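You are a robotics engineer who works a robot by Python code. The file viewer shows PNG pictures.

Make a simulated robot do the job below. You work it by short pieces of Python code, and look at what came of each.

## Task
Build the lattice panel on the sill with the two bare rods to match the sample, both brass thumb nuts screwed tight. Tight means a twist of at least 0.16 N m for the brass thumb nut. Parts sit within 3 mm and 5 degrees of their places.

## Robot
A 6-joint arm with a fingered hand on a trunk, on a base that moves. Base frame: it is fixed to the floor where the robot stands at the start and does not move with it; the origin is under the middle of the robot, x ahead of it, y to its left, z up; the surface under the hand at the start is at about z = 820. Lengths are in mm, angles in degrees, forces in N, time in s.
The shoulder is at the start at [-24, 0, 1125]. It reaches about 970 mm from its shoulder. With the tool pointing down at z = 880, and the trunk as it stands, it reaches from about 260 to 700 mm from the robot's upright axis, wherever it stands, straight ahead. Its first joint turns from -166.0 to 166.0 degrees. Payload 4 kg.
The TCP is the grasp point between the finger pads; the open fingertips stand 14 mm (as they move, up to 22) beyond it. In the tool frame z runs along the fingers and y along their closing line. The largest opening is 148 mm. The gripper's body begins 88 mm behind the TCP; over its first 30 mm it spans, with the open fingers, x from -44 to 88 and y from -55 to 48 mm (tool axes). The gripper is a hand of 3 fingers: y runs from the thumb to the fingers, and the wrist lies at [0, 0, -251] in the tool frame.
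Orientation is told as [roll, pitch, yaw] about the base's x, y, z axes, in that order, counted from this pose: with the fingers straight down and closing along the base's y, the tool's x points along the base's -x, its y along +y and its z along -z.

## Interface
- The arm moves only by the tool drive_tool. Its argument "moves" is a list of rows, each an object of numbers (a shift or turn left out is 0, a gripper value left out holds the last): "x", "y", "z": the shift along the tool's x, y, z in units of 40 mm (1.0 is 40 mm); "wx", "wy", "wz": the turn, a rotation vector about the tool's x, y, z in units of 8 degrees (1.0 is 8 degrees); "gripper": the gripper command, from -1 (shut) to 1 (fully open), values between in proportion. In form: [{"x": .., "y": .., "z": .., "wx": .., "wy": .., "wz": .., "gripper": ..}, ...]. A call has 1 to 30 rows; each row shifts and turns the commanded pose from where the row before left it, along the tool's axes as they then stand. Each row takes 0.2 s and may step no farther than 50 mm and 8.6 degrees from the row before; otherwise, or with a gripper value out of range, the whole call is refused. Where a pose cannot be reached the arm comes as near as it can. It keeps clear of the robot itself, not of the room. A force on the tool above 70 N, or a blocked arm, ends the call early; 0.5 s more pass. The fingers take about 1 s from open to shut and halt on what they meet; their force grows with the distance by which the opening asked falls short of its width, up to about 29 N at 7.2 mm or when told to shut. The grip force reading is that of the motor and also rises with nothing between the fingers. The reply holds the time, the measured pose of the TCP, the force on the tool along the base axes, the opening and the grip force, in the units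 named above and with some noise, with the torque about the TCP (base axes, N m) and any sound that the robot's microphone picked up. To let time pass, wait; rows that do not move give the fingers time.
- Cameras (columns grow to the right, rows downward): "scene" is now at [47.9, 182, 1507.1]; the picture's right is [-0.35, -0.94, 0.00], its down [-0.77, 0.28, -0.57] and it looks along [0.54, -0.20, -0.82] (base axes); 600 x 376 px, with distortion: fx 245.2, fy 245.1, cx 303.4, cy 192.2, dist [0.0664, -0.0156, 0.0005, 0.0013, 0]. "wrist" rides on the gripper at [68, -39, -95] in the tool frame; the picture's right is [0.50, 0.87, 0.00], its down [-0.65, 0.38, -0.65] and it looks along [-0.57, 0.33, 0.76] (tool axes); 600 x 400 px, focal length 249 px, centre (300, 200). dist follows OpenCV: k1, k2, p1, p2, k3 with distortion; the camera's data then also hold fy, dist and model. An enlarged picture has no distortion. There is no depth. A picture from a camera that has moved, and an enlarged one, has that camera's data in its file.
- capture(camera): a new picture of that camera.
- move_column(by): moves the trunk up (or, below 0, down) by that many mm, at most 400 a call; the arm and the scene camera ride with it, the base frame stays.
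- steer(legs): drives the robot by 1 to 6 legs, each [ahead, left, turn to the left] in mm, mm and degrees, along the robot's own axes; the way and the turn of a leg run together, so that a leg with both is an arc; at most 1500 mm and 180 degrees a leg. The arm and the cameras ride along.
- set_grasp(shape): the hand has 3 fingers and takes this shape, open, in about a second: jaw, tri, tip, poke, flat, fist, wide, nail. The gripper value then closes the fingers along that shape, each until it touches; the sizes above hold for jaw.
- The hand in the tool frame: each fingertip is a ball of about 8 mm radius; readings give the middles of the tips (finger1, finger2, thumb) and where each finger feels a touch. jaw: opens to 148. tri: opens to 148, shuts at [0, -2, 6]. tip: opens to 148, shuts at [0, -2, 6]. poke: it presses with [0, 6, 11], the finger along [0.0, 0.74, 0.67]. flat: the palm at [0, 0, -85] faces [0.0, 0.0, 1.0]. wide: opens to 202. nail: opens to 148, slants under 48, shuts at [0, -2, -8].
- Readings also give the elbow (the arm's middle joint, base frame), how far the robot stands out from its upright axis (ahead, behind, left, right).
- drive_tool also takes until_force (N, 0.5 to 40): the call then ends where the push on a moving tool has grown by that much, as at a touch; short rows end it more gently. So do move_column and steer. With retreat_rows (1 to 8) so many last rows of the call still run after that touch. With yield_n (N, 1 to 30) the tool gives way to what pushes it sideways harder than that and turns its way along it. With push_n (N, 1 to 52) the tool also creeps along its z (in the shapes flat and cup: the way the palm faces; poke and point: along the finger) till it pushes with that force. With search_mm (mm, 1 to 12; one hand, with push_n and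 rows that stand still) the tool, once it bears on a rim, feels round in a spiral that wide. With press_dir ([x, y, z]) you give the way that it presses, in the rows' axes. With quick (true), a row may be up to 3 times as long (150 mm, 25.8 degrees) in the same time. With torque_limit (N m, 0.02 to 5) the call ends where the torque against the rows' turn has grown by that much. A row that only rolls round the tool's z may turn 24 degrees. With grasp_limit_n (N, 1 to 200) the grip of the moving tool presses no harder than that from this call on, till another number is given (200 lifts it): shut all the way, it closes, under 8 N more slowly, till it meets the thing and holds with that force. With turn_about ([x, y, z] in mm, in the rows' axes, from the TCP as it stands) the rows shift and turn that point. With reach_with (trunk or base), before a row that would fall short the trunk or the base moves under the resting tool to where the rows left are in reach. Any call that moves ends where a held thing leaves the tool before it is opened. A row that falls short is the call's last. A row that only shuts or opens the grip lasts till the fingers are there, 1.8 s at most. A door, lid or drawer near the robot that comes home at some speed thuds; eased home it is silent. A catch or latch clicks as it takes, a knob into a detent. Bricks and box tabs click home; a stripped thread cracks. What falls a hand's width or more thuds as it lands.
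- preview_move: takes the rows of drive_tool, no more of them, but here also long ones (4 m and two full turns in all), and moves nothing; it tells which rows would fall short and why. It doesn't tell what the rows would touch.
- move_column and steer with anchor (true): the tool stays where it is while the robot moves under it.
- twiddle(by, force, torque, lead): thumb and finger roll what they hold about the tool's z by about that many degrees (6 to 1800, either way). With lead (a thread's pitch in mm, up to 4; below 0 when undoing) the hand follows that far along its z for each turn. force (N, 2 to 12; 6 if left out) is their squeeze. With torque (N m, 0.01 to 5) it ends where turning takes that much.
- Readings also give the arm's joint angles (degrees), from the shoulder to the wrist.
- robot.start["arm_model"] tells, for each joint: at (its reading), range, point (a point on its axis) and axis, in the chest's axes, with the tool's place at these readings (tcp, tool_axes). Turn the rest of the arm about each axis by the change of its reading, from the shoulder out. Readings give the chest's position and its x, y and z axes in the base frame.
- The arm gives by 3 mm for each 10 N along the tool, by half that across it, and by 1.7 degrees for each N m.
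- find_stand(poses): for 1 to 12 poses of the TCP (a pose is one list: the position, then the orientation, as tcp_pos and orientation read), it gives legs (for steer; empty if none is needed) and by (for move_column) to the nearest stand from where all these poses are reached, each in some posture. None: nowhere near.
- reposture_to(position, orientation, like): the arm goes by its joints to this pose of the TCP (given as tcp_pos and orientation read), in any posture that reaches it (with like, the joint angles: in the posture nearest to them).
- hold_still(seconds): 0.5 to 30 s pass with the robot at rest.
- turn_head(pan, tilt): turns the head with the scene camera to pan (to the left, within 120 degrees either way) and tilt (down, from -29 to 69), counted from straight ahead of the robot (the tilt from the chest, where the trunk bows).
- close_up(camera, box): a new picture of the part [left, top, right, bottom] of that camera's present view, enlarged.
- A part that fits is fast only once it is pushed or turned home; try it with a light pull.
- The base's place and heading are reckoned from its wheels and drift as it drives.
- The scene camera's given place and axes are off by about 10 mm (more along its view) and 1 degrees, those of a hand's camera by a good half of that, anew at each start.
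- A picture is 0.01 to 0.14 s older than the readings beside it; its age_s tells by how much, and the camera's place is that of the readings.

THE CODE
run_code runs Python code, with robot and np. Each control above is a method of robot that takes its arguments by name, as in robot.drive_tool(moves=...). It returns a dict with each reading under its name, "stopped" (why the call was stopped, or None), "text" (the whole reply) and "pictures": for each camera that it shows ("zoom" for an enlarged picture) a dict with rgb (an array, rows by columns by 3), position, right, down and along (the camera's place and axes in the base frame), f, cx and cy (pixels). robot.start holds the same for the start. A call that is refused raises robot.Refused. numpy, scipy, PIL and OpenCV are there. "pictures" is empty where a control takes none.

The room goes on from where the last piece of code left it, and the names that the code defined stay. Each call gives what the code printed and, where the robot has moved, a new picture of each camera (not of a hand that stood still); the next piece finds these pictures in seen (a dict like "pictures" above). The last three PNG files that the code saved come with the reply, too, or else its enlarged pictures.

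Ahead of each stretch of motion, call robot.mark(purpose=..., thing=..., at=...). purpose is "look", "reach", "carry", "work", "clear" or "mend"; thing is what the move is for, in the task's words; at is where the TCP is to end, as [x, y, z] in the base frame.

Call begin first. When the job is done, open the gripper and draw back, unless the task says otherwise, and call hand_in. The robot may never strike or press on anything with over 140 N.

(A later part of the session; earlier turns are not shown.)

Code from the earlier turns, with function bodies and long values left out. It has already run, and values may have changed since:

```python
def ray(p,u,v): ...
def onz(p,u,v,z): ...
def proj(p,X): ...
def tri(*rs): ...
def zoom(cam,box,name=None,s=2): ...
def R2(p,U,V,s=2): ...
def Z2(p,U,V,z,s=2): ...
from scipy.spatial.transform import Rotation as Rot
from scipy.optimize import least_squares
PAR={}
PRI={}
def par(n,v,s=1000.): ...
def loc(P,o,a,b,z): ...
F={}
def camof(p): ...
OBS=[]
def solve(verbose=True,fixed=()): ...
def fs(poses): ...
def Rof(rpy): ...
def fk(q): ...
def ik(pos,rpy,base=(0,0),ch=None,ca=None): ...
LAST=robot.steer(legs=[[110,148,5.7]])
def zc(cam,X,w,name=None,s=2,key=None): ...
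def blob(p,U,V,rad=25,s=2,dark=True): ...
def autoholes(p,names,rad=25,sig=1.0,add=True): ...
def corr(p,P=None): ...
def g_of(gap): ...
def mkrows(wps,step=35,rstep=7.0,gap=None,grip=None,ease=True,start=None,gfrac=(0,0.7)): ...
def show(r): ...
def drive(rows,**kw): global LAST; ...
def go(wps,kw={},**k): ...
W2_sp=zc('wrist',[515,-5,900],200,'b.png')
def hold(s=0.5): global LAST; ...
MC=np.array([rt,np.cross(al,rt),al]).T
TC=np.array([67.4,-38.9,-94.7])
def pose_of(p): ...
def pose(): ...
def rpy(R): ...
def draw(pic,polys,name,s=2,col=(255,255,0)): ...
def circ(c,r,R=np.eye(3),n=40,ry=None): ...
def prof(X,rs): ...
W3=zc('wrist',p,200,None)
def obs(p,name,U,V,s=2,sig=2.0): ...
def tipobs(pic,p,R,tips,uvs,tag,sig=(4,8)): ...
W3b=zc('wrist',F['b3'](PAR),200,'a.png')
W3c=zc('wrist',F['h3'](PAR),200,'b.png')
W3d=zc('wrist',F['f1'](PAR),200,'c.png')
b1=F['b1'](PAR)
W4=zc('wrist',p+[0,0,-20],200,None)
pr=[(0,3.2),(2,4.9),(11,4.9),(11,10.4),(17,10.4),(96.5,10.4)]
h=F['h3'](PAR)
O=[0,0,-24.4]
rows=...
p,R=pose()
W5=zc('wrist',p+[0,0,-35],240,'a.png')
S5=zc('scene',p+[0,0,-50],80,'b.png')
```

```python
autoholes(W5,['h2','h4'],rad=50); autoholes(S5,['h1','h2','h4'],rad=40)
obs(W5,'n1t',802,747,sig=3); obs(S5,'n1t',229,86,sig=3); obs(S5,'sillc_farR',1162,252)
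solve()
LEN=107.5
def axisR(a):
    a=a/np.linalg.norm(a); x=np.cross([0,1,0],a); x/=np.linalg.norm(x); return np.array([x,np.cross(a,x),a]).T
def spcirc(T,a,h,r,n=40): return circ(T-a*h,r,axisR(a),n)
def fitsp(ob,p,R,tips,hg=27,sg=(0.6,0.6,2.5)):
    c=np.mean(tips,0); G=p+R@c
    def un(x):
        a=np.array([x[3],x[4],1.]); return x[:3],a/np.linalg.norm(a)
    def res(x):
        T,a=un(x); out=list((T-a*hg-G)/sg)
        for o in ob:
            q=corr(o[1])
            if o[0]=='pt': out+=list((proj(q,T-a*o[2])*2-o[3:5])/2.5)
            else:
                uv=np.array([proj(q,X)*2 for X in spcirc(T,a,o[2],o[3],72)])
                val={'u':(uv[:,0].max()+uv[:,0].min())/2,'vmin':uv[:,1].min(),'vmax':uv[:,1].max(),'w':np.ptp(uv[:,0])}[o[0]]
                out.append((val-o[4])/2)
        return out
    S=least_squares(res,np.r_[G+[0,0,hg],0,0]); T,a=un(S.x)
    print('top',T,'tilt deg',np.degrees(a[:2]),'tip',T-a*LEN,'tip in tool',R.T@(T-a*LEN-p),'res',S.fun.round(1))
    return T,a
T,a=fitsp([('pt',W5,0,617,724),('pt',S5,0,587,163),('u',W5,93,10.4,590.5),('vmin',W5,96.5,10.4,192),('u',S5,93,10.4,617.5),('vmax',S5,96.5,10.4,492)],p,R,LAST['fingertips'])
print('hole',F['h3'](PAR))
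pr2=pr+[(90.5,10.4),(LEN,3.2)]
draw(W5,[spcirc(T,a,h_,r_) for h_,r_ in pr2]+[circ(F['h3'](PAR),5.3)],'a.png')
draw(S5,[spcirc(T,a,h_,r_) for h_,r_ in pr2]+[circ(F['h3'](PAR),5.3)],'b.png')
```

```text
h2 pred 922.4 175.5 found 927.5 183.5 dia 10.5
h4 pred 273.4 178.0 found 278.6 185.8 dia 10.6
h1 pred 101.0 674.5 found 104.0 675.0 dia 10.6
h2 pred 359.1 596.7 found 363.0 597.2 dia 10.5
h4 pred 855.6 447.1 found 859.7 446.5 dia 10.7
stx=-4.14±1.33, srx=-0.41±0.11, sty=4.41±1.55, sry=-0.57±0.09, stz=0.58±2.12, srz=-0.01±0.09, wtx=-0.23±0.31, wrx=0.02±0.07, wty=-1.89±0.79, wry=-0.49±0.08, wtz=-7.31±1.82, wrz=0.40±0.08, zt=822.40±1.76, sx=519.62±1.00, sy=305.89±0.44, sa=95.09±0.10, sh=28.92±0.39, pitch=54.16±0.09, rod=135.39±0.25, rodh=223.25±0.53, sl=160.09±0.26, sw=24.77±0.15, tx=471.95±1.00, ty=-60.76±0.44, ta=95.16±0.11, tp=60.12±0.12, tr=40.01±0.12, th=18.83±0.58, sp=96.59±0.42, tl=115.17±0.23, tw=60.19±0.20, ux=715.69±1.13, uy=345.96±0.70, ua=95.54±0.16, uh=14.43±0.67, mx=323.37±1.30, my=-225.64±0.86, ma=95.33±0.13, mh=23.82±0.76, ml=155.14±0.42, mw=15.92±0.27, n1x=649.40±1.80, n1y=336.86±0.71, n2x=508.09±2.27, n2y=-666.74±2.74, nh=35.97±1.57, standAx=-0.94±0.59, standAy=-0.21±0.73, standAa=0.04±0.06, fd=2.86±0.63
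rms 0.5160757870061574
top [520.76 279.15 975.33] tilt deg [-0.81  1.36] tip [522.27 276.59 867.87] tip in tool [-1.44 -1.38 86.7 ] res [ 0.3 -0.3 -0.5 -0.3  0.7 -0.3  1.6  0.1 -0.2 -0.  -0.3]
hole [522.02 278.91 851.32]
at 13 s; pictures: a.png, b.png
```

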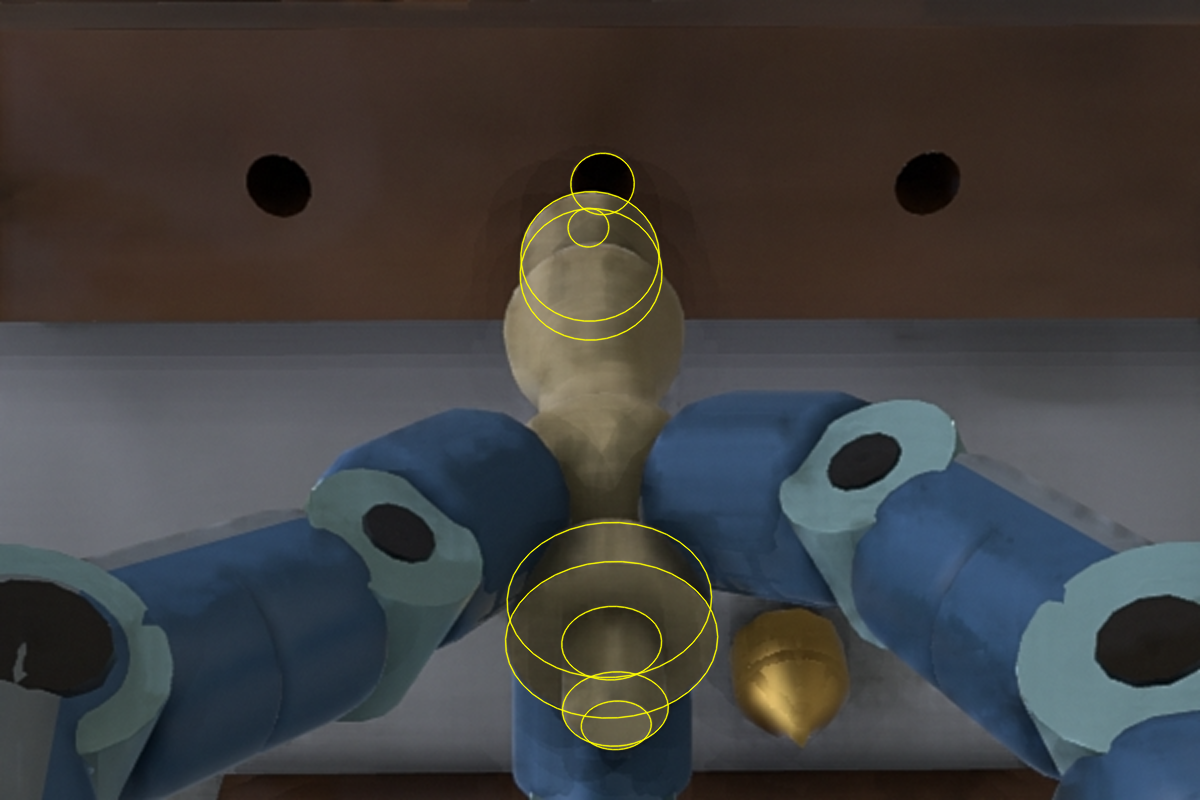

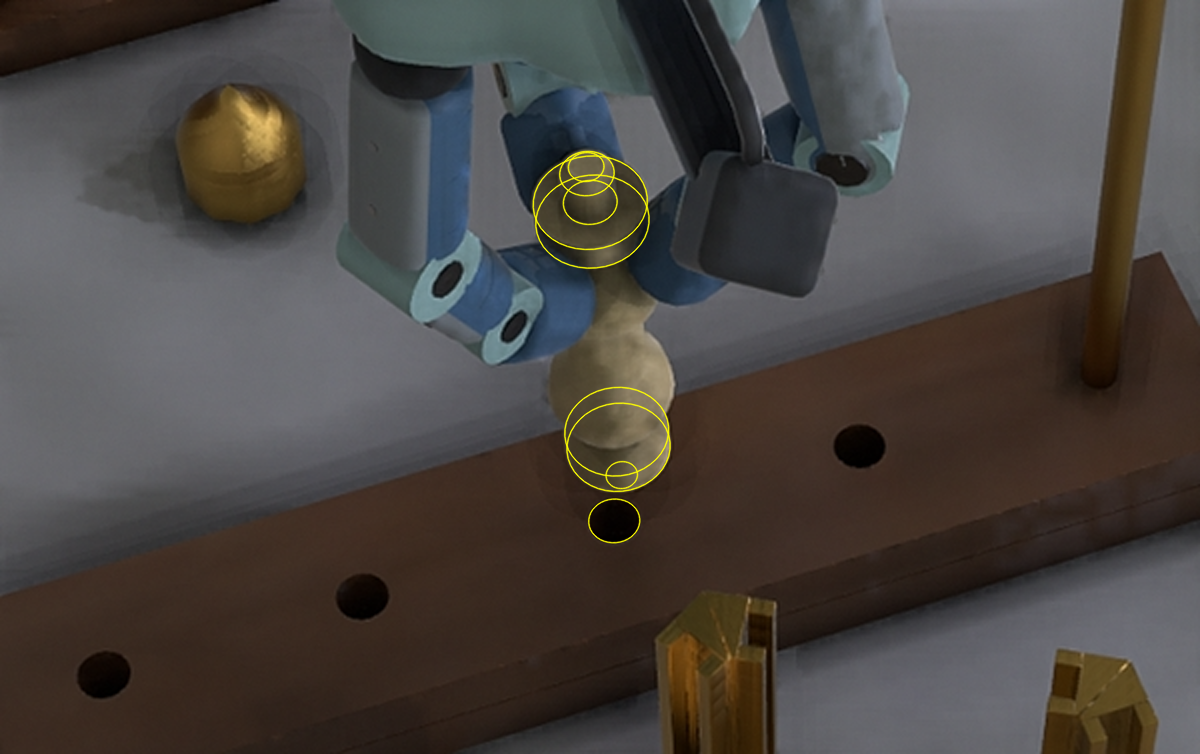

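```python
def insert(T,a,hole,p,R,lean=(0,0),over=1.5,uf=5):
    tip=T-a*LEN; tgt=np.array([np.radians(lean[0]),np.radians(lean[1]),1.]); tgt/=np.linalg.norm(tgt)
    Rc=Rot.from_rotvec(np.cross(a,tgt)).as_matrix(); R2_=Rc@R; off=Rc@(p-tip)
    A=hole+[0,0,4]+off; B=hole+[0,0,-11-over]+off
    rows=mkrows([(A,R2_)],step=6,ease=False)+[{}]+mkrows([(B,R2_)],step=3,ease=False,start=(A,R2_))
    rows=[r if r else {'z':0.} for r in rows]
    drive(rows,until_force=uf)
    p2,R3=pose(); print('seat expected at',hole+[0,0,-11]+off,'now',p2,rpy(R3)); return p2,R3
p,R=insert(T,a,F['h3'](PAR),p,R)
W6=zc('wrist',p+[0,0,-35],240,'a.png')
S6=zc('scene',p+[0,0,-40],80,'b.png')
```

```text
t 15.5 | tcp_pos [522.9, 278.8, 928.6] | orientation [1.0, 1.0, -24.4] | wrist_force [-0.6, 0.4, 0.5] | torque [-0.01, 0.02, 0.02] | finger_gap 14.1 | finger_force 14.9 | stopped stopped in row 10: the force on the tool changed by as much as was asked; the commanded pose now lies on the row's line, as far along as the tool got
     {'touch': [[8.4, 4.4, 6.5], [-8.3, 5.9, 6.5], [1.2, -7.9, 5.3]], "joints allow a turn about the tool's z of": [220.0, -120.0], 'stopped in row 10': "the force on the tool changed by as much as was asked; the commanded pose now lies on the row's line, as far along as the tool got"}
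seat expected at [522.33 278.55 927.04] now [521.88 279.11 928.16] [  0.89   1.26 -24.52]
at 15 s; pictures: scene, wrist, a.png, b.png
```

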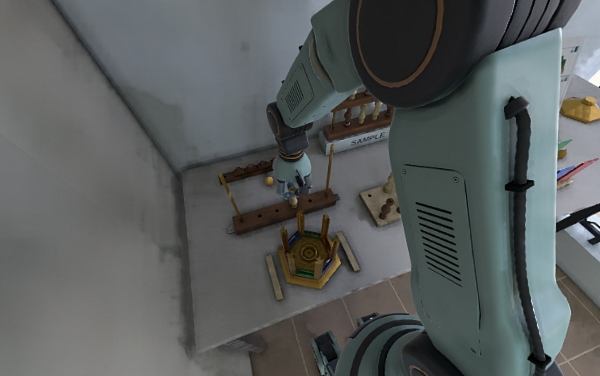

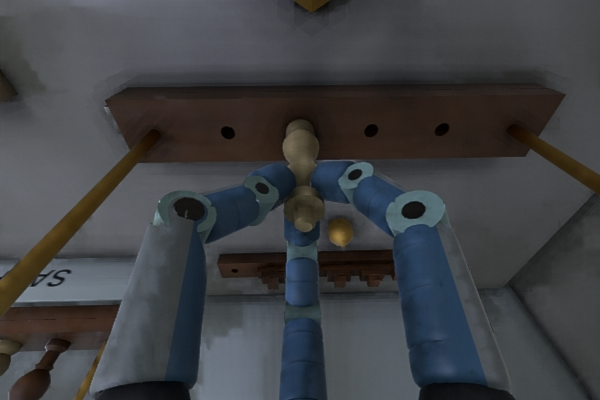

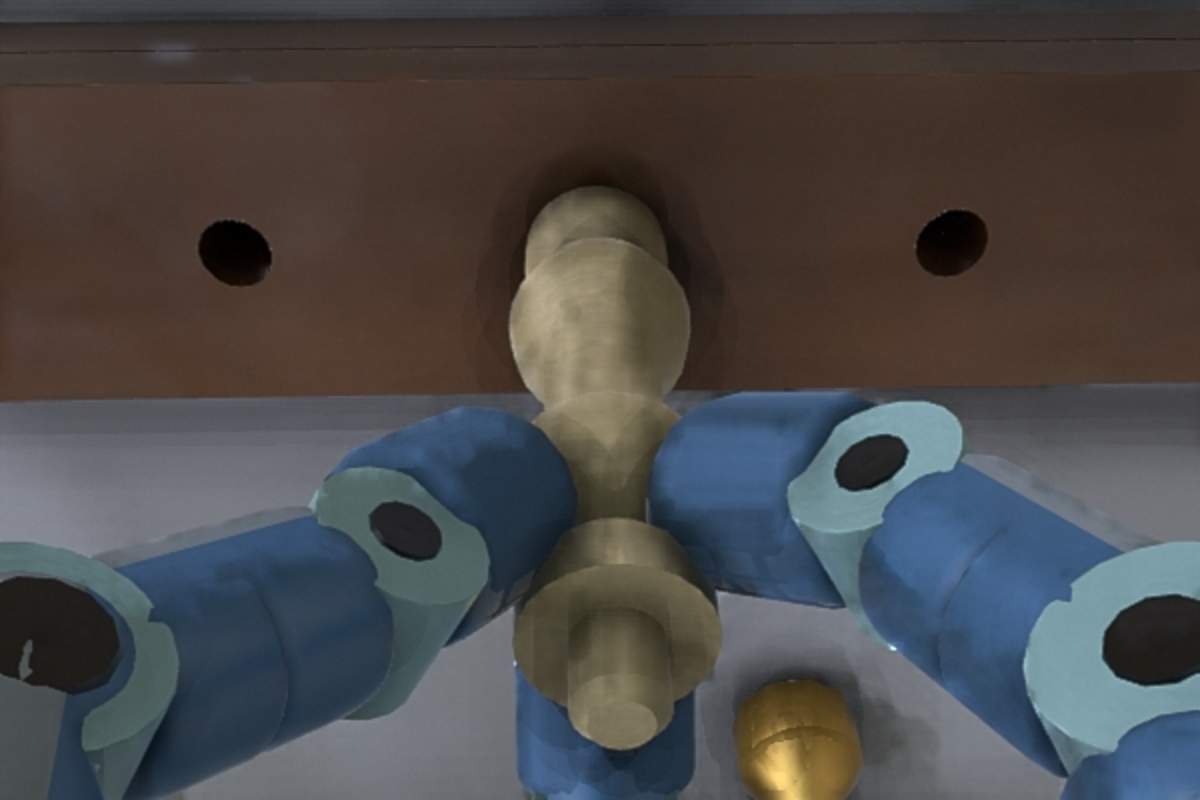

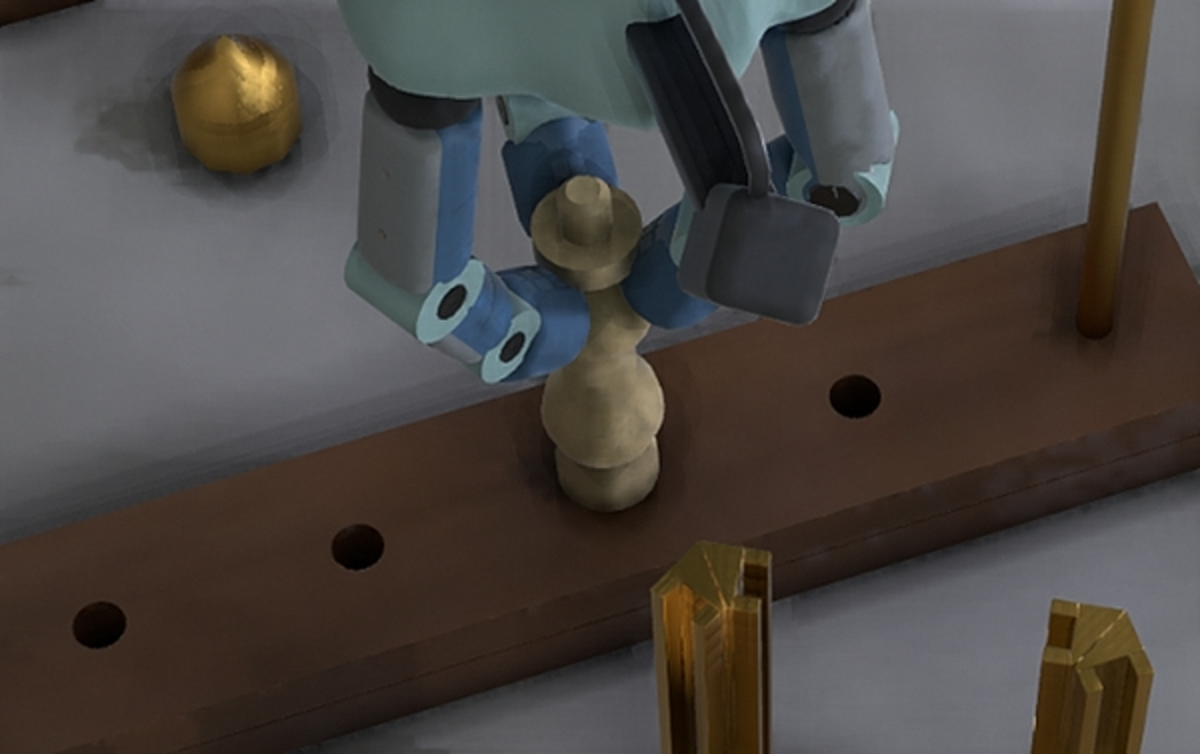

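```python
def release(gap=40,up=45):
    p,R=pose()
    rows=[{'gripper':g_of(gap)}]+mkrows([(p+[0,0,up],None)],step=25,ease=False)
    return drive(rows)
def transit(p,O1,tgt,O2,zc_=1185,zs=1135,step=42,gap=None,pre=40):
    "up, over the rods and down, turning on the way"
    p=np.array(p);tgt=np.array(tgt); d=tgt-p; d[2]=0
    Ra=O1 if np.ndim(O1)==2 else Rof(O1); Rb=Rof(O2); rv=Rot.from_matrix(Rb@Ra.T).as_rotvec(); Rm=lambda f: Rot.from_rotvec(rv*f).as_matrix()@Ra
    w=[([p[0],p[1],zs],Ra),([*(p+d*.2)[:2],zc_],Rm(.2)),([*(p+d*.8)[:2],zc_],Rm(.8)),([tgt[0],tgt[1],zs],Rb),(tgt,Rb)]
    return mkrows(w,step=step,gap=gap)
b=F['b2'](PAR); tg=b-[0,0,20.5]
robot.mark(purpose='clear',thing='light spindle',at=[float(p[0]),float(p[1]),1130.])
drive([{'gripper':g_of(42)}])
robot.mark(purpose='reach',thing='second light spindle',at=[float(x) for x in tg])
p,R=pose()
rows=mkrows([([p[0],p[1],990],O),([p[0],p[1],1085],O),([518,235,1115],O),([512,110,1115],O),([b[0],b[1],1020],O),(tg,O)],step=40); print(len(rows))
drive(rows)
p,R=pose(); print(p-tg,rpy(R),LAST['fingertips'])
S7=zc('scene',F['h3'](PAR)+[0,0,50],80,None)
draw(S7,prof(F['h3'](PAR)+[0,0,96.5],pr),'a.png')
W7=zc('wrist',p+[0,0,-20],200,None)
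draw(W7,prof(b,pr)+[[p+R@np.array(t)] for t in LAST['fingertips']],'b.png')
```

```text
t 16.6 | tcp_pos [522.9, 278.8, 928.4] | orientation [1.0, 1.0, -24.4] | wrist_force [-0.3, 0.2, -0.2] | torque [-0.01, -0.02, -0.01] | finger_gap 44.4 | finger_force 0.1 | stopped None
     {'mean force': [-0.14, 0.13, 0.48], "joints allow a turn about the tool's z of": [220.0, -120.0]}
17
t 20.4 | tcp_pos [510.5, -28.6, 915.6] | orientation [0.0, 0.2, -24.5] | wrist_force [-0.9, 0.4, 0.3] | torque [0.04, -0.02, 0.01] | finger_gap 44.6 | finger_force 0.1 | stopped None
     {"joints allow a turn about the tool's z of": [260.0, -80.0]}
[-1.   -0.55 -1.01] [  0.01   0.25 -24.5 ] [[24.9, 15.1, 6.2], [-26.5, 15.0, 5.8], [-0.1, -29.5, 4.5]]
at 20 s; pictures: scene, wrist, a.png, b.png
```

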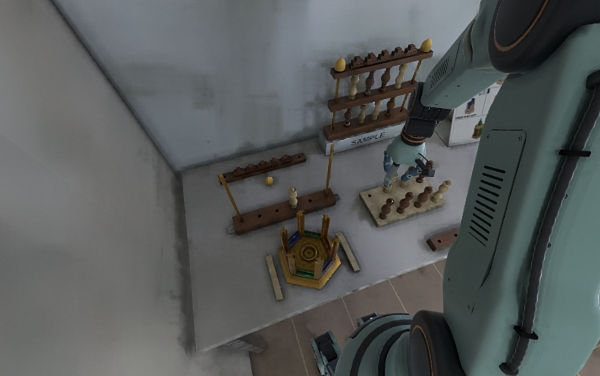

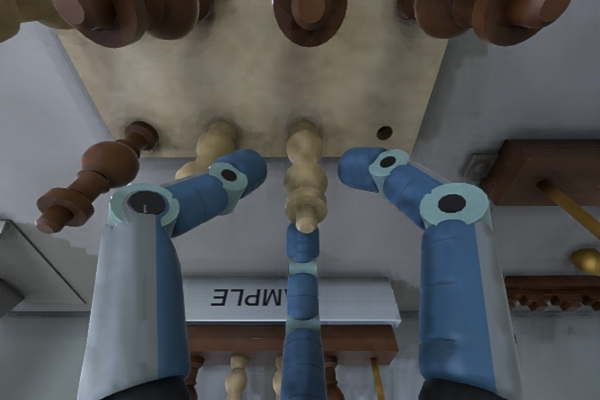

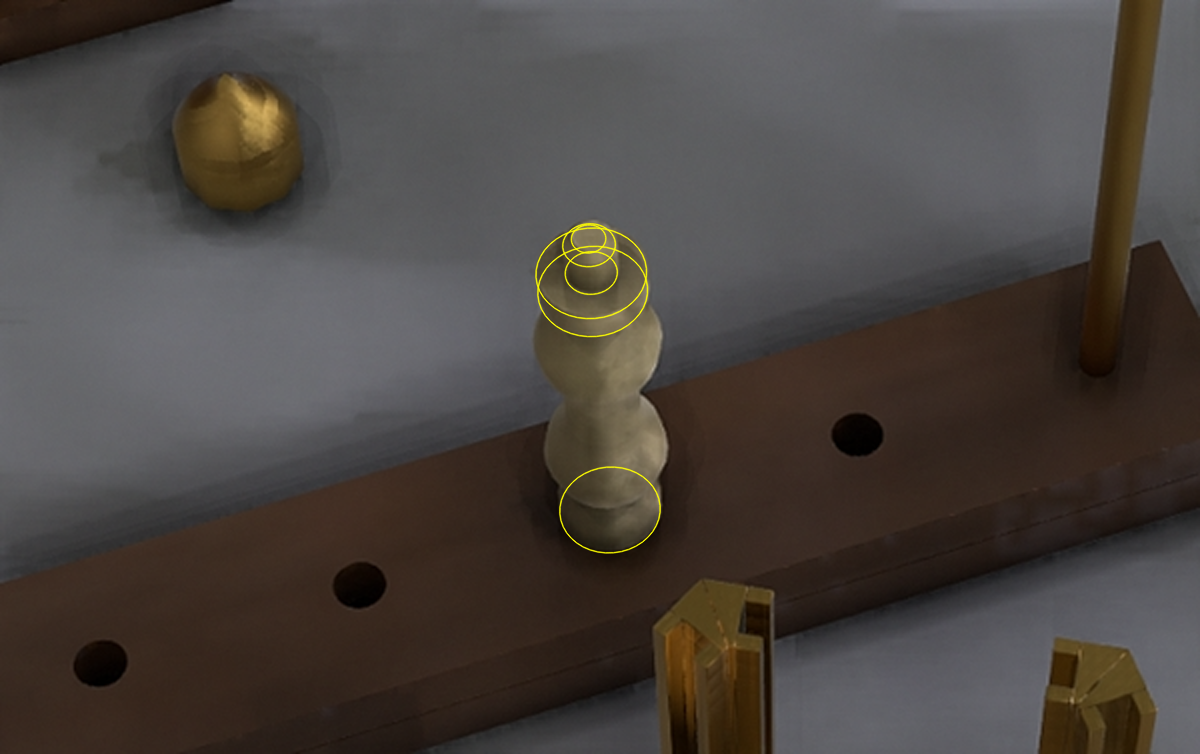

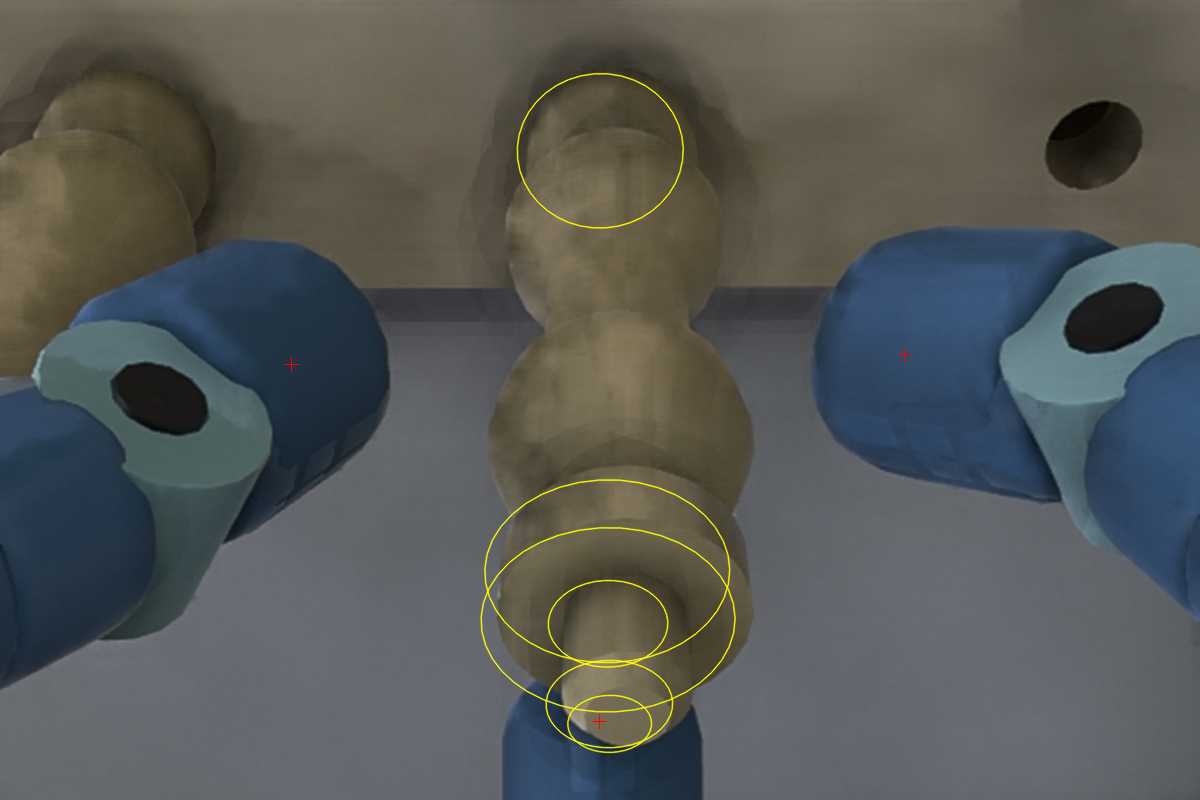

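```python
from scipy.ndimage import gaussian_filter, map_coordinates
from scipy.optimize import minimize
def projN(q,X):
    X=np.asarray(X,float)-q['position']; z=X@q['along']
    return np.c_[q['f']*(X@q['right'])/z+q['cx'],q['f']*(X@q['down'])/z+q['cy']]
def grads(pic,sg=1.0):
    k=('g',sg)
    if k not in pic:
        I=np.log(pic['rgb'].astype(float)+12)
        pic[k]=(np.stack([gaussian_filter(I[...,c],sg,order=(0,1)) for c in range(3)]),np.stack([gaussian_filter(I[...,c],sg,order=(1,0)) for c in range(3)]))
    return pic[k]
def escore(pic,q,curves,sg=1.0):
    gx,gy=grads(pic,sg); tot=0
    for C in curves:
        uv=projN(q,C); t=np.gradient(uv,axis=0); t/=np.linalg.norm(t,axis=1)[:,None]+1e-9
        co=[uv[:,1]-.5,uv[:,0]-.5]
        e=np.sqrt(sum((map_coordinates(gx[c],co,order=1)*t[:,1]-map_coordinates(gy[c],co,order=1)*t[:,0])**2 for c in range(3)))
        tot+=np.tanh(e*sg/0.08).sum()
    return tot
def arc(T,a,h,r,cam,a0,a1,n=24):
    c=T-a*h; e1=cam-c; e1=e1-a*(e1@a); e1/=np.linalg.norm(e1); e2=np.cross(a,e1); t=np.radians(np.linspace(a0,a1,n))
    return c+r*(np.cos(t)[:,None]*e1+np.sin(t)[:,None]*e2)
def side(T,a,h0,h1,r,cam,s,n=8): return np.array([arc(T,a,h,r,cam,90*s,90*s,1)[0] for h in np.linspace(h0,h1,n)])
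RC=10.3
def topcurves(T,a,cam): return [arc(T,a,0,3.2,cam,-180,180,24),arc(T,a,11,RC,cam,-135,135,40),arc(T,a,17.3,RC,cam,-60,60,16),side(T,a,2,10,4.9,cam,1),side(T,a,2,10,4.9,cam,-1)]
def botcurves(T,a,cam): return [arc(T,a,96.5,RC,cam,-75,75,40)]
UP=np.array([0,0,1.])
def findtop(pic,T0,rng=3.0):
    q=corr(pic); cam=q['position']; best=max(((escore(pic,q,topcurves(T0+[dx,dy,0],UP,cam),2.0),dx,dy) for dx in np.arange(-rng,rng+.1,.4) for dy in np.arange(-rng,rng+.1,.4)))
    S=minimize(lambda x:-escore(pic,q,topcurves(T0+[x[0],x[1],0],UP,cam)),best[1:],method='Nelder-Mead',options=dict(xatol=.01,fatol=.01,initial_simplex=np.array(best[1:])+[[0,0],[.2,0],[0,.2]]))
    return T0+[*S.x,0],-S.fun
T,sc_=findtop(W7,b); print(T,T-b,sc_, Z2(corr(W7),627,717,b[2]))
draw(W7,topcurves(T,UP,corr(W7)['position'])+botcurves(T,UP,corr(W7)['position']),'a.png')
def grip_at(T,O,dz=20.5,lim=15):
    rows=mkrows([(T-[0,0,dz],O)])+[{'gripper':g_of(34)},{'gripper':-1}]
    drive(rows,grasp_limit_n=lim); p,R=pose(); print('grip at',p,rpy(R),LAST['fingertips']); return p,R
if np.linalg.norm(T-Z2(corr(W7),627,717,b[2]))<0.6:
    p,R=grip_at(T,O)
```

```text
[507.94 -25.92 937.82] [-1.15  1.3   0.  ] 75.32801982218253 [508.16 -25.98 937.82]
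t 22.6 | tcp_pos [510.3, -27.3, 919.0] | orientation [0.0, 0.1, -24.5] | wrist_force [0.2, 0.2, 2.4] | torque [0.01, 0.0, 0.01] | finger_gap 13.1 | finger_force 7.2 | stopped None
     {'mean force': [-0.04, -0.09, 0.69], 'touch': [[8.8, 3.4, 9.3], [-7.7, 3.8, 7.6], [0.9, -9.6, 7.7]], "joints allow a turn about the tool's z of": [260.0, -80.0]}
grip at [510.32 -27.51 919.57] [  0.04   0.05 -24.47] [[12.4, 7.8, 5.9], [-12.1, 8.0, 6.5], [0.2, -15.2, 5.8]]
at 23 s; pictures: scene, wrist, a.png
```

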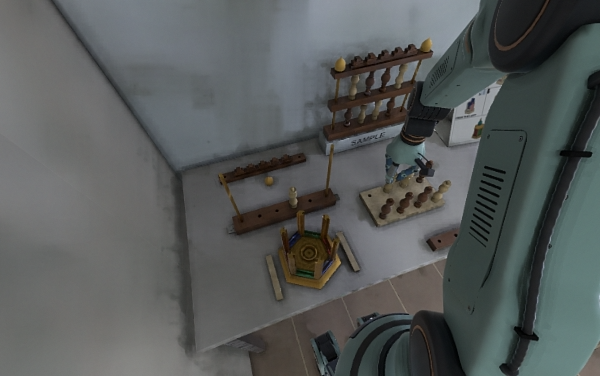

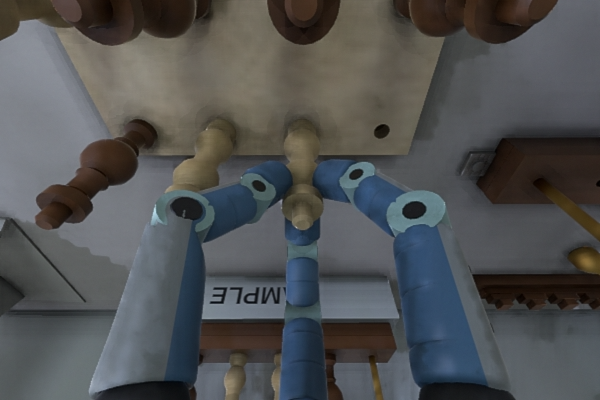

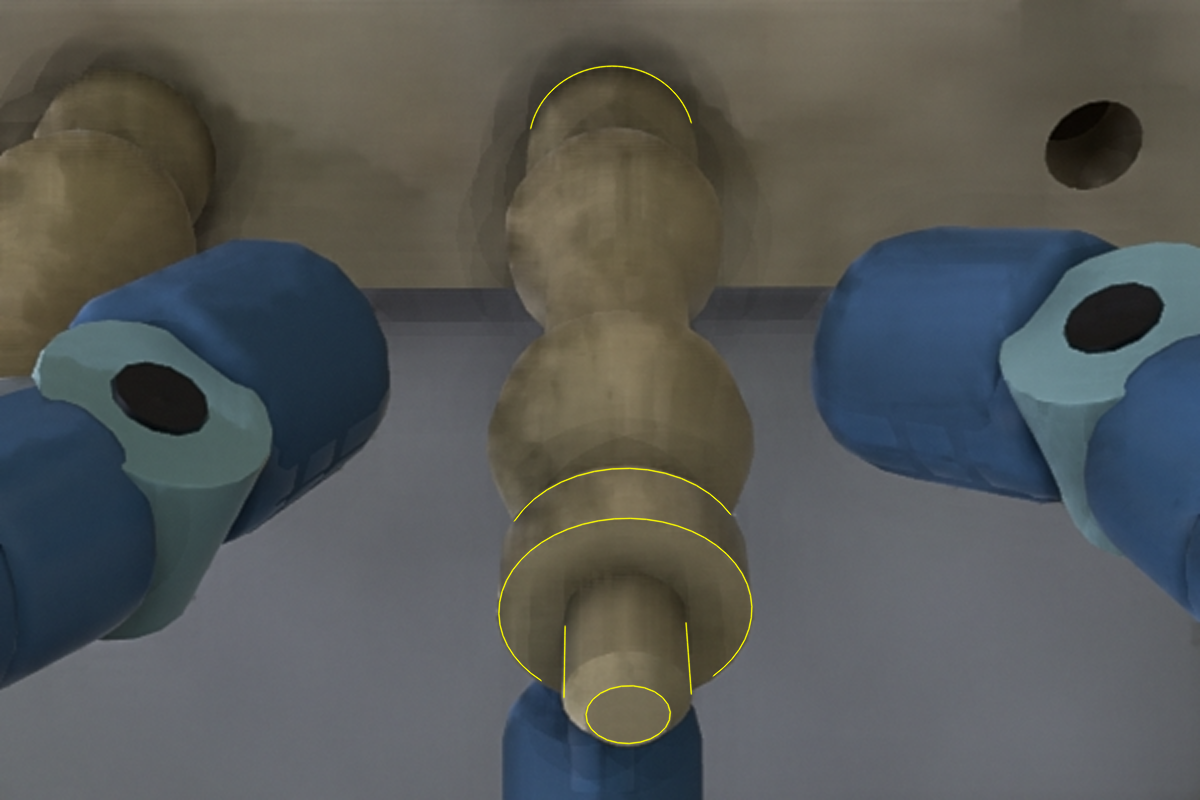

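```python
for q in (W7,seen['wrist']): p_,R_=pose_of(q); print(p_,rpy(R_),q['age_s'])
print(LAST['text'])
p,R=pose(); print(p,rpy(R))
W8=zc('wrist',p+[0,0,-20],200,None)
draw(W8,prof(b,pr)+[[p+R@np.array(t)] for t in LAST['fingertips']]+[circ(F['b1'](PAR)-[0,0,96.5],5.3)],'b.png')
```

```text
[508.09 -27.77 916.31] [  0.01   0.25 -24.5 ] 0.037
[510.32 -27.51 919.57] [  0.04   0.05 -24.47] 0.027
t: 22.6
tcp_pos: [510.3, -27.3, 919.0]
orientation: [0.0, 0.1, -24.5]
wrist_force: [0.2, 0.2, 2.4]
mean force: [-0.04, -0.09, 0.69]
torque: [0.01, 0.0, 0.01]
finger_gap: 13.1
finger_force: 7.2
shape: jaw
fingertips: [[12.4, 7.8, 5.9], [-12.1, 8.0, 6.5], [0.2, -15.2, 5.8]]
touch: [[8.8, 3.4, 9.3], [-7.7, 3.8, 7.6], [0.9, -9.6, 7.7]]
joint angles: [28.3, 25.3, 0.0, 111.1, 6.0, 37.1, -92.7]
elbow: [295.4, 76.1, 1422.0]
joints allow a turn about the tool's z of: [260.0, -80.0]
trunk travel left (down, up): [-275.0, 42.0]
robot x, y, heading: [98.7, 152.8, 5.6]
stands out: [450.0, 278.0, 352.0, 276.0]
chest position: [46.5, 145.2, 1129.9]
chest axes: [[0.9863, 0.0993, -0.1321], [-0.1001, 0.995, 0.0], [0.1315, 0.0133, 0.9912]]
head pan, tilt: [-20.3, 55.1]
[510.32 -27.51 919.57] [  0.04   0.05 -24.47]
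at 23 s; pictures: b.png
```

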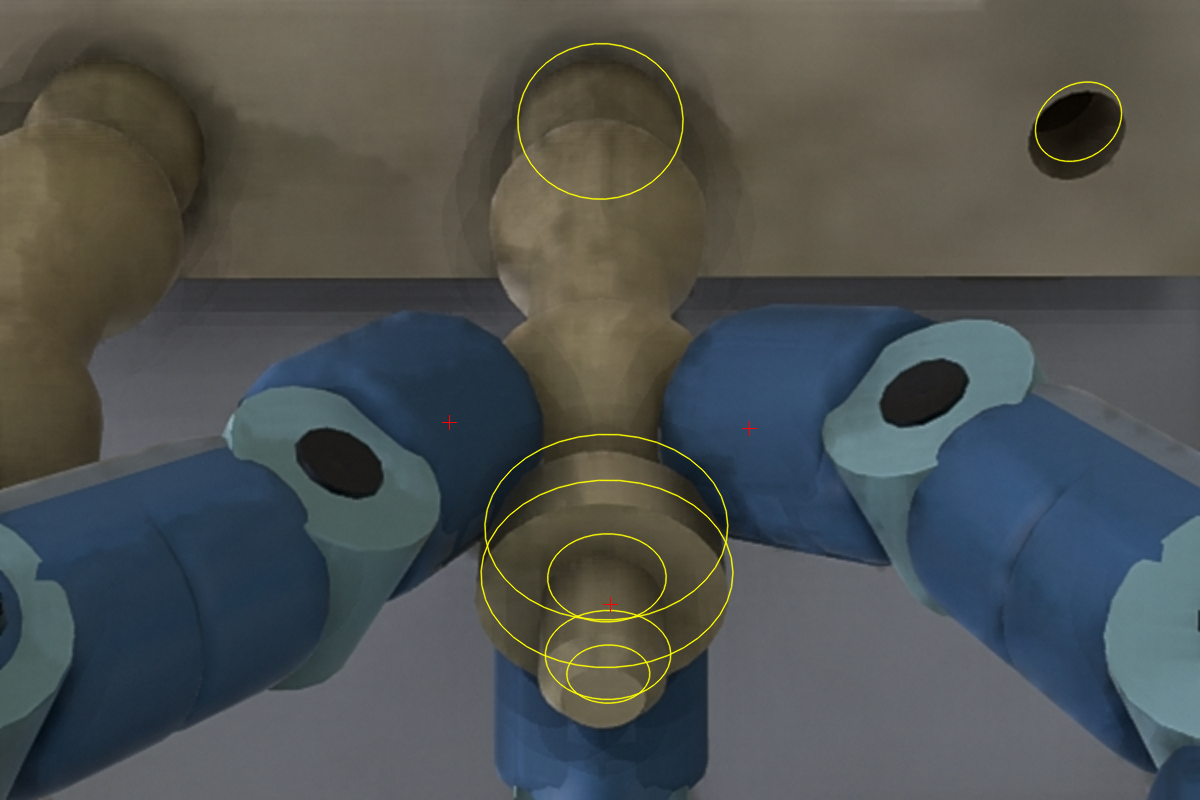

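```python
for i in range(3):
    hold(0.5)
    z=zoom('wrist',[335,100,435,166.67]); u,v,_=blob(z,560,380,rad=150)
    p_,R_=pose_of(z); print('   cam pose',p_,rpy(R_),'hole px',round(u/12,2),round(v/12,2),LAST['joint angles'],LAST['fingertips'])
```

```text
t 23.1 | tcp_pos [510.3, -27.2, 919.1] | orientation [0.0, 0.1, -24.5] | wrist_force [-0.8, 1.0, 1.5] | torque [0.03, 0.02, -0.01] | finger_gap 12.7 | finger_force 11.1 | stopped None
     {'mean force': [-0.15, 0.45, 1.59], 'touch': [[8.8, 3.9, 8.6], [-7.1, 4.6, 7.2], [0.4, -9.8, 5.6]]}
   cam pose [510.32 -27.51 919.68] [  0.04   0.04 -24.47] hole px 46.45 31.06 [28.3, 25.3, 0.0, 111.1, 6.0, 37.1, -92.7] [[12.0, 7.2, 5.9], [-12.1, 8.0, 6.5], [-0.2, -14.6, 5.9]]
t 23.6 | tcp_pos [510.3, -27.3, 919.0] | orientation [0.1, 0.2, -24.5] | wrist_force [-0.8, 0.3, 1.0] | torque [0.01, 0.0, -0.04] | finger_gap 12.1 | finger_force 12.8 | stopped None
     {'mean force': [-0.23, 0.12, 1.3], 'touch': [[9.0, 4.3, 8.0], [-7.4, 4.0, 6.7], [1.4, -9.5, 5.7]]}
   cam pose [510.41 -27.57 919.57] [  0.06   0.06 -24.46] hole px 46.46 31.16 [28.3, 25.3, 0.0, 111.1, 6.1, 37.1, -92.7] [[12.0, 7.2, 5.9], [-11.3, 7.5, 6.0], [-0.2, -14.6, 5.9]]
t 24.1 | tcp_pos [510.4, -27.2, 919.0] | orientation [0.1, 0.2, -24.5] | wrist_force [0.8, -0.1, 0.6] | torque [0.01, 0.01, 0.02] | finger_gap 12.2 | finger_force 12.3 | stopped None
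     {'mean force': [-0.09, 0.22, 1.46], 'touch': [[8.8, 4.3, 7.6], [-7.1, 4.6, 7.5], [1.0, -10.5, 5.8]]}
   cam pose [510.42 -27.56 919.68] [  0.07   0.06 -24.46] hole px 46.41 31.02 [28.3, 25.3, 0.0, 111.1, 6.1, 37.1, -92.8] [[12.0, 7.2, 5.9], [-11.3, 7.5, 6.0], [-0.2, -14.6, 5.9]]
at 24 s; pictures: scene, wrist, 109_zoom.png, 111_zoom.png, 113_zoom.png
```

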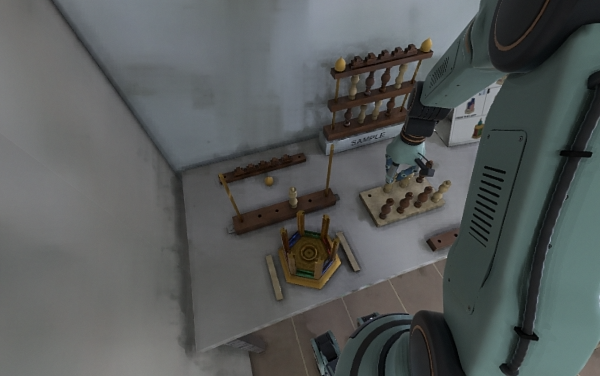

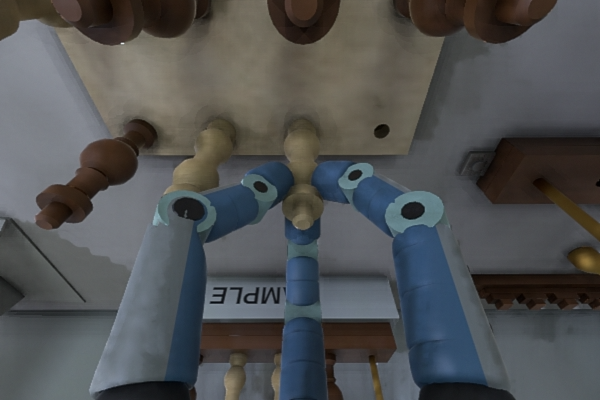

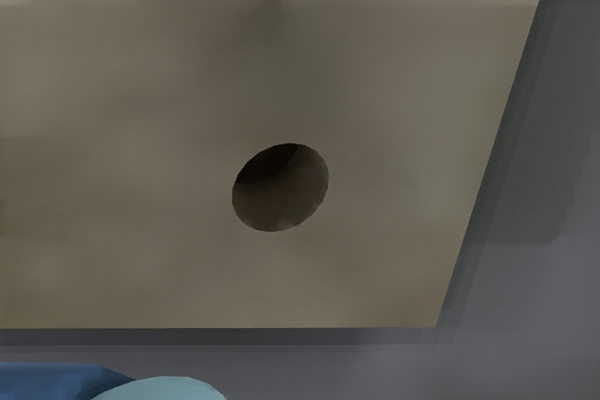

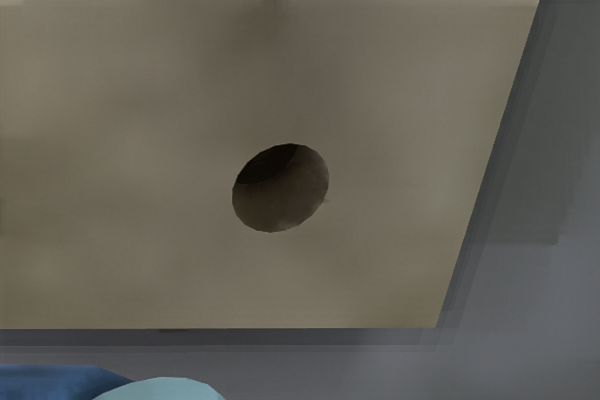

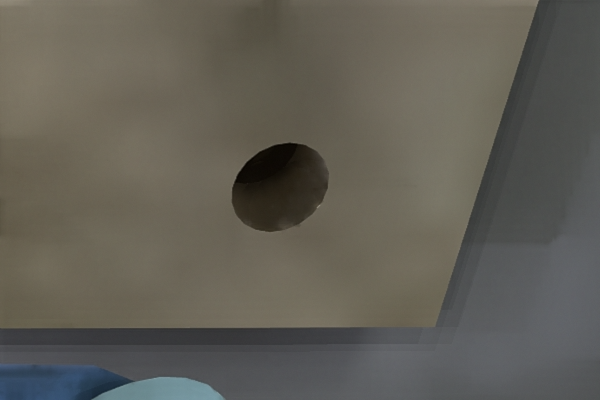

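```python
zt_=PAR['zt']+PAR['th']
print('model',F['b1'](PAR),F['tray_farL'](PAR),loc(PAR,'t',30,PAR['tw'],zt_))
print('W7 hole',Z2(corr(W7),1094,145,zt_),'edge',Z2(corr(W7),800,287,zt_))
print('W8 hole',Z2(corr(W8),1077,135,zt_),'edge',Z2(corr(W8),800,276,zt_))
z['cam']='w'; print('z hole',onz(corr(z),280,187,zt_),'corner',onz(corr(z),436,327,zt_))
print('W4 corner',Z2(corr(W4),783,270,zt_),'W3 corner',Z2(corr(W3),784,131,zt_),'W2',Z2(corr(W2_sp),1000,374,zt_))
for q in (W2_sp,W3,W4,W5,W6,W7,W8): print(pose_of(q)[0],rpy(pose_of(q)[1]))
print({k:round(v,2) for k,v in PAR.items() if k.startswith('w') and '_' in k})
```

```text
model [503.68  32.66 937.82] [521.54  59.36 841.23] [529.2  -25.46 841.23]
W7 hole [502.75  34.16 841.23] edge [525.98   1.17 841.23]
W8 hole [505.39  33.03 841.23] edge [528.57   1.75 841.23]
z hole [505.49  32.95 841.23] corner [523.48  60.08 841.23]
W4 corner [522.24  60.05 841.23] W3 corner [521.61  59.37 841.23] W2 [521.5   59.65 841.23]
[ 508.69   34.84 1020.22] [ -0.16  -0.11 -24.27]
[503.68  34.58 916.8 ] [ -0.1   -0.14 -24.29]
[503.94  32.86 920.85] [  0.18   0.23 -24.51]
[521.36 278.29 954.57] [  0.14  -0.06 -24.52]
[521.88 279.11 928.16] [  0.89   1.26 -24.52]
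[508.09 -27.77 916.31] [  0.01   0.25 -24.5 ]
[510.32 -27.51 919.57] [  0.04   0.05 -24.47]
{'w0_tx': 0.01, 'w0_rx': -0.01, 'w0_ty': 0.13, 'w0_ry': -0.0, 'w0_tz': 0.16, 'w0_rz': -0.01, 'w1_tx': 0.04, 'w1_rx': -0.04, 'w1_ty': -0.3, 'w1_ry': -0.01, 'w1_tz': 0.0, 'w1_rz': -0.01, 'w2_tx': -0.05, 'w2_rx': 0.04, 'w2_ty': -0.07, 'w2_ry': -0.03, 'w2_tz': 0.26, 'w2_rz': -0.02, 'w3_tx': 0.1, 'w3_rx': 0.03, 'w3_ty': 0.44, 'w3_ry': 0.0, 'w3_tz': -0.18, 'w3_rz': 0.03, 'w5_tx': -0.08, 'w5_rx': -0.02, 'w5_ty': -0.21, 'w5_ry': 0.01, 'w5_tz': -0.13, 'w5_rz': -0.01}
at 24 s; pictures: none, as the robot has not moved
```

```python
READ={'w0':([416.9,-65.7,1271.3],[0,0,0]),'w1':([522.5,128.8,1271.1],[0,0,5.7]),
W2_sp['key']:([509.4,34.4,1018.8],[0,-.2,-24.3]),W3['key']:([505.3,34.1,917.4],[0,-.2,-24.2]),W4['key']:([504.5,32.3,919.9],[.3,.3,-24.5]),
W5['key']:([520.8,277.3,953.5],[.2,-.2,-24.5]),W6['key']:([522.9,278.8,928.5],[1,1,-24.4]),W7['key']:([510.5,-28.6,915.6],[0,.2,-24.5]),W8['key']:([510.3,-27.3,919.0],[0.03,.13,-24.5])}
print(list(READ))
par('thx',504);par('thy',33)
F['th1']=lambda P: np.array([P['thx'],P['thy'],P['zt']+P['th']])
autoholes(W6,['h2','h4'],rad=55)
obs(W4,'tray_farL',783,270); obs(W7,'th1',1094,145); obs(W8,'th1',1077,135)
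z['key']=W8['key']; obs(z,'tray_farL',872,654,sig=4)
def solve(verbose=True,fixed=()):
    names=[n for n in PAR if n not in fixed]
    def res(x):
        P=dict(PAR); P.update(zip(names,x)); cache={}; out=[]
        for p,n,u,v,s in OBS:
            if id(p) not in cache: cache[id(p)]=corr(p,P)
            out+=list((proj(cache[id(p)],F[n](P))-(u,v))/s)
        out+=[(P[n]-PRI[n][0])/PRI[n][1] for n in names]
        return np.array(out)
    S=least_squares(res,[PAR[n] for n in names],loss='soft_l1',f_scale=2,method='trf',max_nfev=8)
    PAR.update(zip(names,map(float,S.x)))
    sd=np.sqrt(np.diag(np.linalg.inv(S.jac.T@S.jac)))
    if verbose:
        print(', '.join(f'{n}={PAR[n]:.2f}±{s:.2f}' for n,s in zip(names,sd) if '_' not in n))
        r=S.fun[:2*len(OBS)].reshape(-1,2); print('rms',np.sqrt((r**2).mean()),'cost',S.cost)
        for o,e in zip(OBS,r):
            if np.linalg.norm(e)>3: print('  big',o[0].get('key'),o[1],e)
        print({k:[round(PAR[k+'_t'+a],1) for a in 'xyz'] for k in READ if k+'_tx' in PAR})
USE=[False]
_corr1=corr
def corr(p,P=None):
    if USE[0] and p.get('key') in READ and p['cam']=='w':
        t,o=READ[p['key']]; R=Rof(o); M=R@MC; p=dict(p); p.update(position=np.array(t)+R@TC,right=M[:,0],down=M[:,1],along=M[:,2])
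    return _corr1(p,P)
import time; t0=time.time(); solve(); print(time.time()-t0)
USE[0]=True; solve()
```

```text
['w0', 'w1', 'w2', 'w3', 'w4', 'w5', 'w6', 'w8', 'w9']
h2 pred 947.9 249.8 found 951.8 243.0 dia 10.6
h4 pred 232.5 259.7 found 234.7 253.0 dia 10.5
stx=-3.17±1.26, srx=-0.42±0.11, sty=4.58±1.53, sry=-0.66±0.09, stz=1.16±1.95, srz=-0.16±0.08, wtx=-0.45±0.30, wrx=0.03±0.07, wty=-1.78±0.77, wry=-0.39±0.07, wtz=-6.67±1.76, wrz=0.26±0.07, zt=822.21±1.72, sx=519.35±0.95, sy=306.07±0.36, sa=95.26±0.09, sh=28.84±0.39, pitch=54.12±0.08, rod=135.31±0.22, rodh=223.21±0.52, sl=160.01±0.22, sw=24.76±0.15, tx=472.78±0.96, ty=-60.47±0.39, ta=95.34±0.10, tp=60.07±0.11, tr=39.97±0.12, th=19.13±0.56, sp=96.30±0.38, tl=115.13±0.22, tw=60.18±0.19, ux=715.16±1.07, uy=346.70±0.62, ua=95.72±0.15, uh=14.40±0.66, mx=324.84±1.22, my=-225.78±0.79, ma=95.51±0.13, mh=23.83±0.76, ml=155.08±0.40, mw=15.91±0.27, n1x=648.96±1.77, n1y=337.39±0.66, n2x=510.97±2.16, n2y=-666.42±2.68, nh=35.82±1.57, standAx=-0.38±0.57, standAy=-0.25±0.70, standAa=0.04±0.06, fd=2.69±0.62, thx=503.84±0.99, thy=33.27±0.45
rms 0.5406587919799675 cost 60.429081352709254
{'w0': [0.0, 0.2, 0.2], 'w1': [0.0, -0.3, 0.0], 'w2': [0.0, 0.1, 0.3], 'w3': [0.2, 0.7, -0.1], 'w4': [-0.1, -0.1, -0.1], 'w5': [-0.5, -0.1, -0.2], 'w6': [0.3, -0.1, 0.1], 'w8': [0.5, -0.3, 0.0], 'w9': [-0.9, 0.2, -0.2]}
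3.2851667404174805
stx=-3.14±1.28, srx=-0.42±0.11, sty=4.58±1.56, sry=-0.66±0.09, stz=1.26±2.01, srz=-0.17±0.08, wtx=-0.24±0.32, wrx=0.06±0.07, wty=-2.02±0.81, wry=-0.37±0.07, wtz=-7.08±1.80, wrz=0.23±0.07, zt=822.14±1.76, sx=519.44±0.98, sy=305.87±0.39, sa=95.28±0.09, sh=28.72±0.40, pitch=54.13±0.09, rod=135.32±0.23, rodh=223.22±0.53, sl=159.99±0.23, sw=24.72±0.15, tx=472.90±1.00, ty=-60.49±0.41, ta=95.39±0.10, tp=59.88±0.12, tr=40.00±0.13, th=19.10±0.57, sp=96.26±0.39, tl=115.10±0.23, tw=60.15±0.19, ux=715.17±1.13, uy=346.72±0.64, ua=95.70±0.15, uh=14.44±0.71, mx=324.87±1.25, my=-225.80±0.81, ma=95.51±0.13, mh=23.84±0.76, ml=155.08±0.41, mw=15.90±0.27, n1x=648.96±1.78, n1y=337.39±0.66, n2x=510.97±2.18, n2y=-666.41±2.69, nh=35.82±1.55, standAx=-0.22±0.60, standAy=-0.23±0.71, standAa=0.04±0.06, fd=2.70±0.64, thx=504.00±1.00, thy=33.14±0.42
rms 0.6636227779855722 cost 86.21736842363669
{'w0': [0.1, 0.2, 0.1], 'w1': [0.1, -0.3, -0.0], 'w2': [-0.1, -0.0, 0.8], 'w3': [-0.2, 0.8, -0.5], 'w4': [-0.0, -0.0, -0.0], 'w5': [-0.1, 0.2, -0.0], 'w6': [-0.1, -0.2, -0.0], 'w8': [0.2, -0.1, 0.0], 'w9': [-0.6, 0.0, -0.1]}
at 24 s; pictures: none, as the robot has not moved
```

```python
USE[0]=False
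for k in list(PRI):
    if '_t' in k and k[0]=='w': PRI[k]=(0,0.7)
    if '_r' in k and k[0]=='w': PRI[k]=(0,0.08)
def obs(p,name,U,V,s=2,sig=2.0):
    k=p.get('key')
    if k and k+'_tx' not in PAR:
        for a in 'xyz': par(k+'_t'+a,0,0.7 if k[0]=='w' else .3); par(k+'_r'+a,0,0.08 if k[0]=='w' else .05)
    OBS.append((p,name,U/s,V/s,np.array(sig)/s))
solve(False)
def carry(hole,O2,ztop=1190,above=15,via=None):
    p,R=pose(); tg=np.array([hole[0],hole[1],hole[2]+87+above]); d=tg-p; d[2]=0; u=d/np.linalg.norm(d)
    Rb=Rof(O2); rv=Rot.from_matrix(Rb@R.T).as_rotvec(); Rm=lambda f: Rot.from_rotvec(rv*f).as_matrix()@R
    w=[([p[0],p[1],1035],R),([*(p+u*25)[:2],ztop-40],Rm(.25)),([*(p+u*min(80,np.linalg.norm(d)*.35))[:2],ztop],Rm(.45)),([*(tg-u*40)[:2],ztop],Rm(.95)),([tg[0],tg[1],ztop-45],Rb),(tg,Rb)]
    rows=mkrows(w,step=42); print(len(rows),'rows'); drive(rows); p,R=pose(); print(p-tg,rpy(R)); return p,R
h=F['h2'](PAR)
robot.mark(purpose='carry',thing='second light spindle to the sill',at=[float(h[0]),float(h[1]),927.])
p,R=carry(h,O)
W9=zc('wrist',p+[0,0,-35],260,'a.png')
S9=zc('scene',p+[0,0,-50],80,'b.png')
```

```text
21 rows
t 28.6 | tcp_pos [514.9, 333.8, 948.6] | orientation [0.1, -0.2, -24.0] | wrist_force [-0.1, 0.4, -1.1] | torque [0.01, 0.0, -0.01] | finger_gap 12.4 | finger_force 15.5 | stopped None
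     {'touch': [[8.9, 4.1, 7.3], [-6.7, 3.8, 5.9], [0.6, -10.1, 5.7]], "joints allow a turn about the tool's z of": [210.0, -130.0]}
[-2.67  1.34 -2.94] [ -0.03  -0.07 -24.03]
at 29 s; pictures: scene, wrist, a.png, b.png
```

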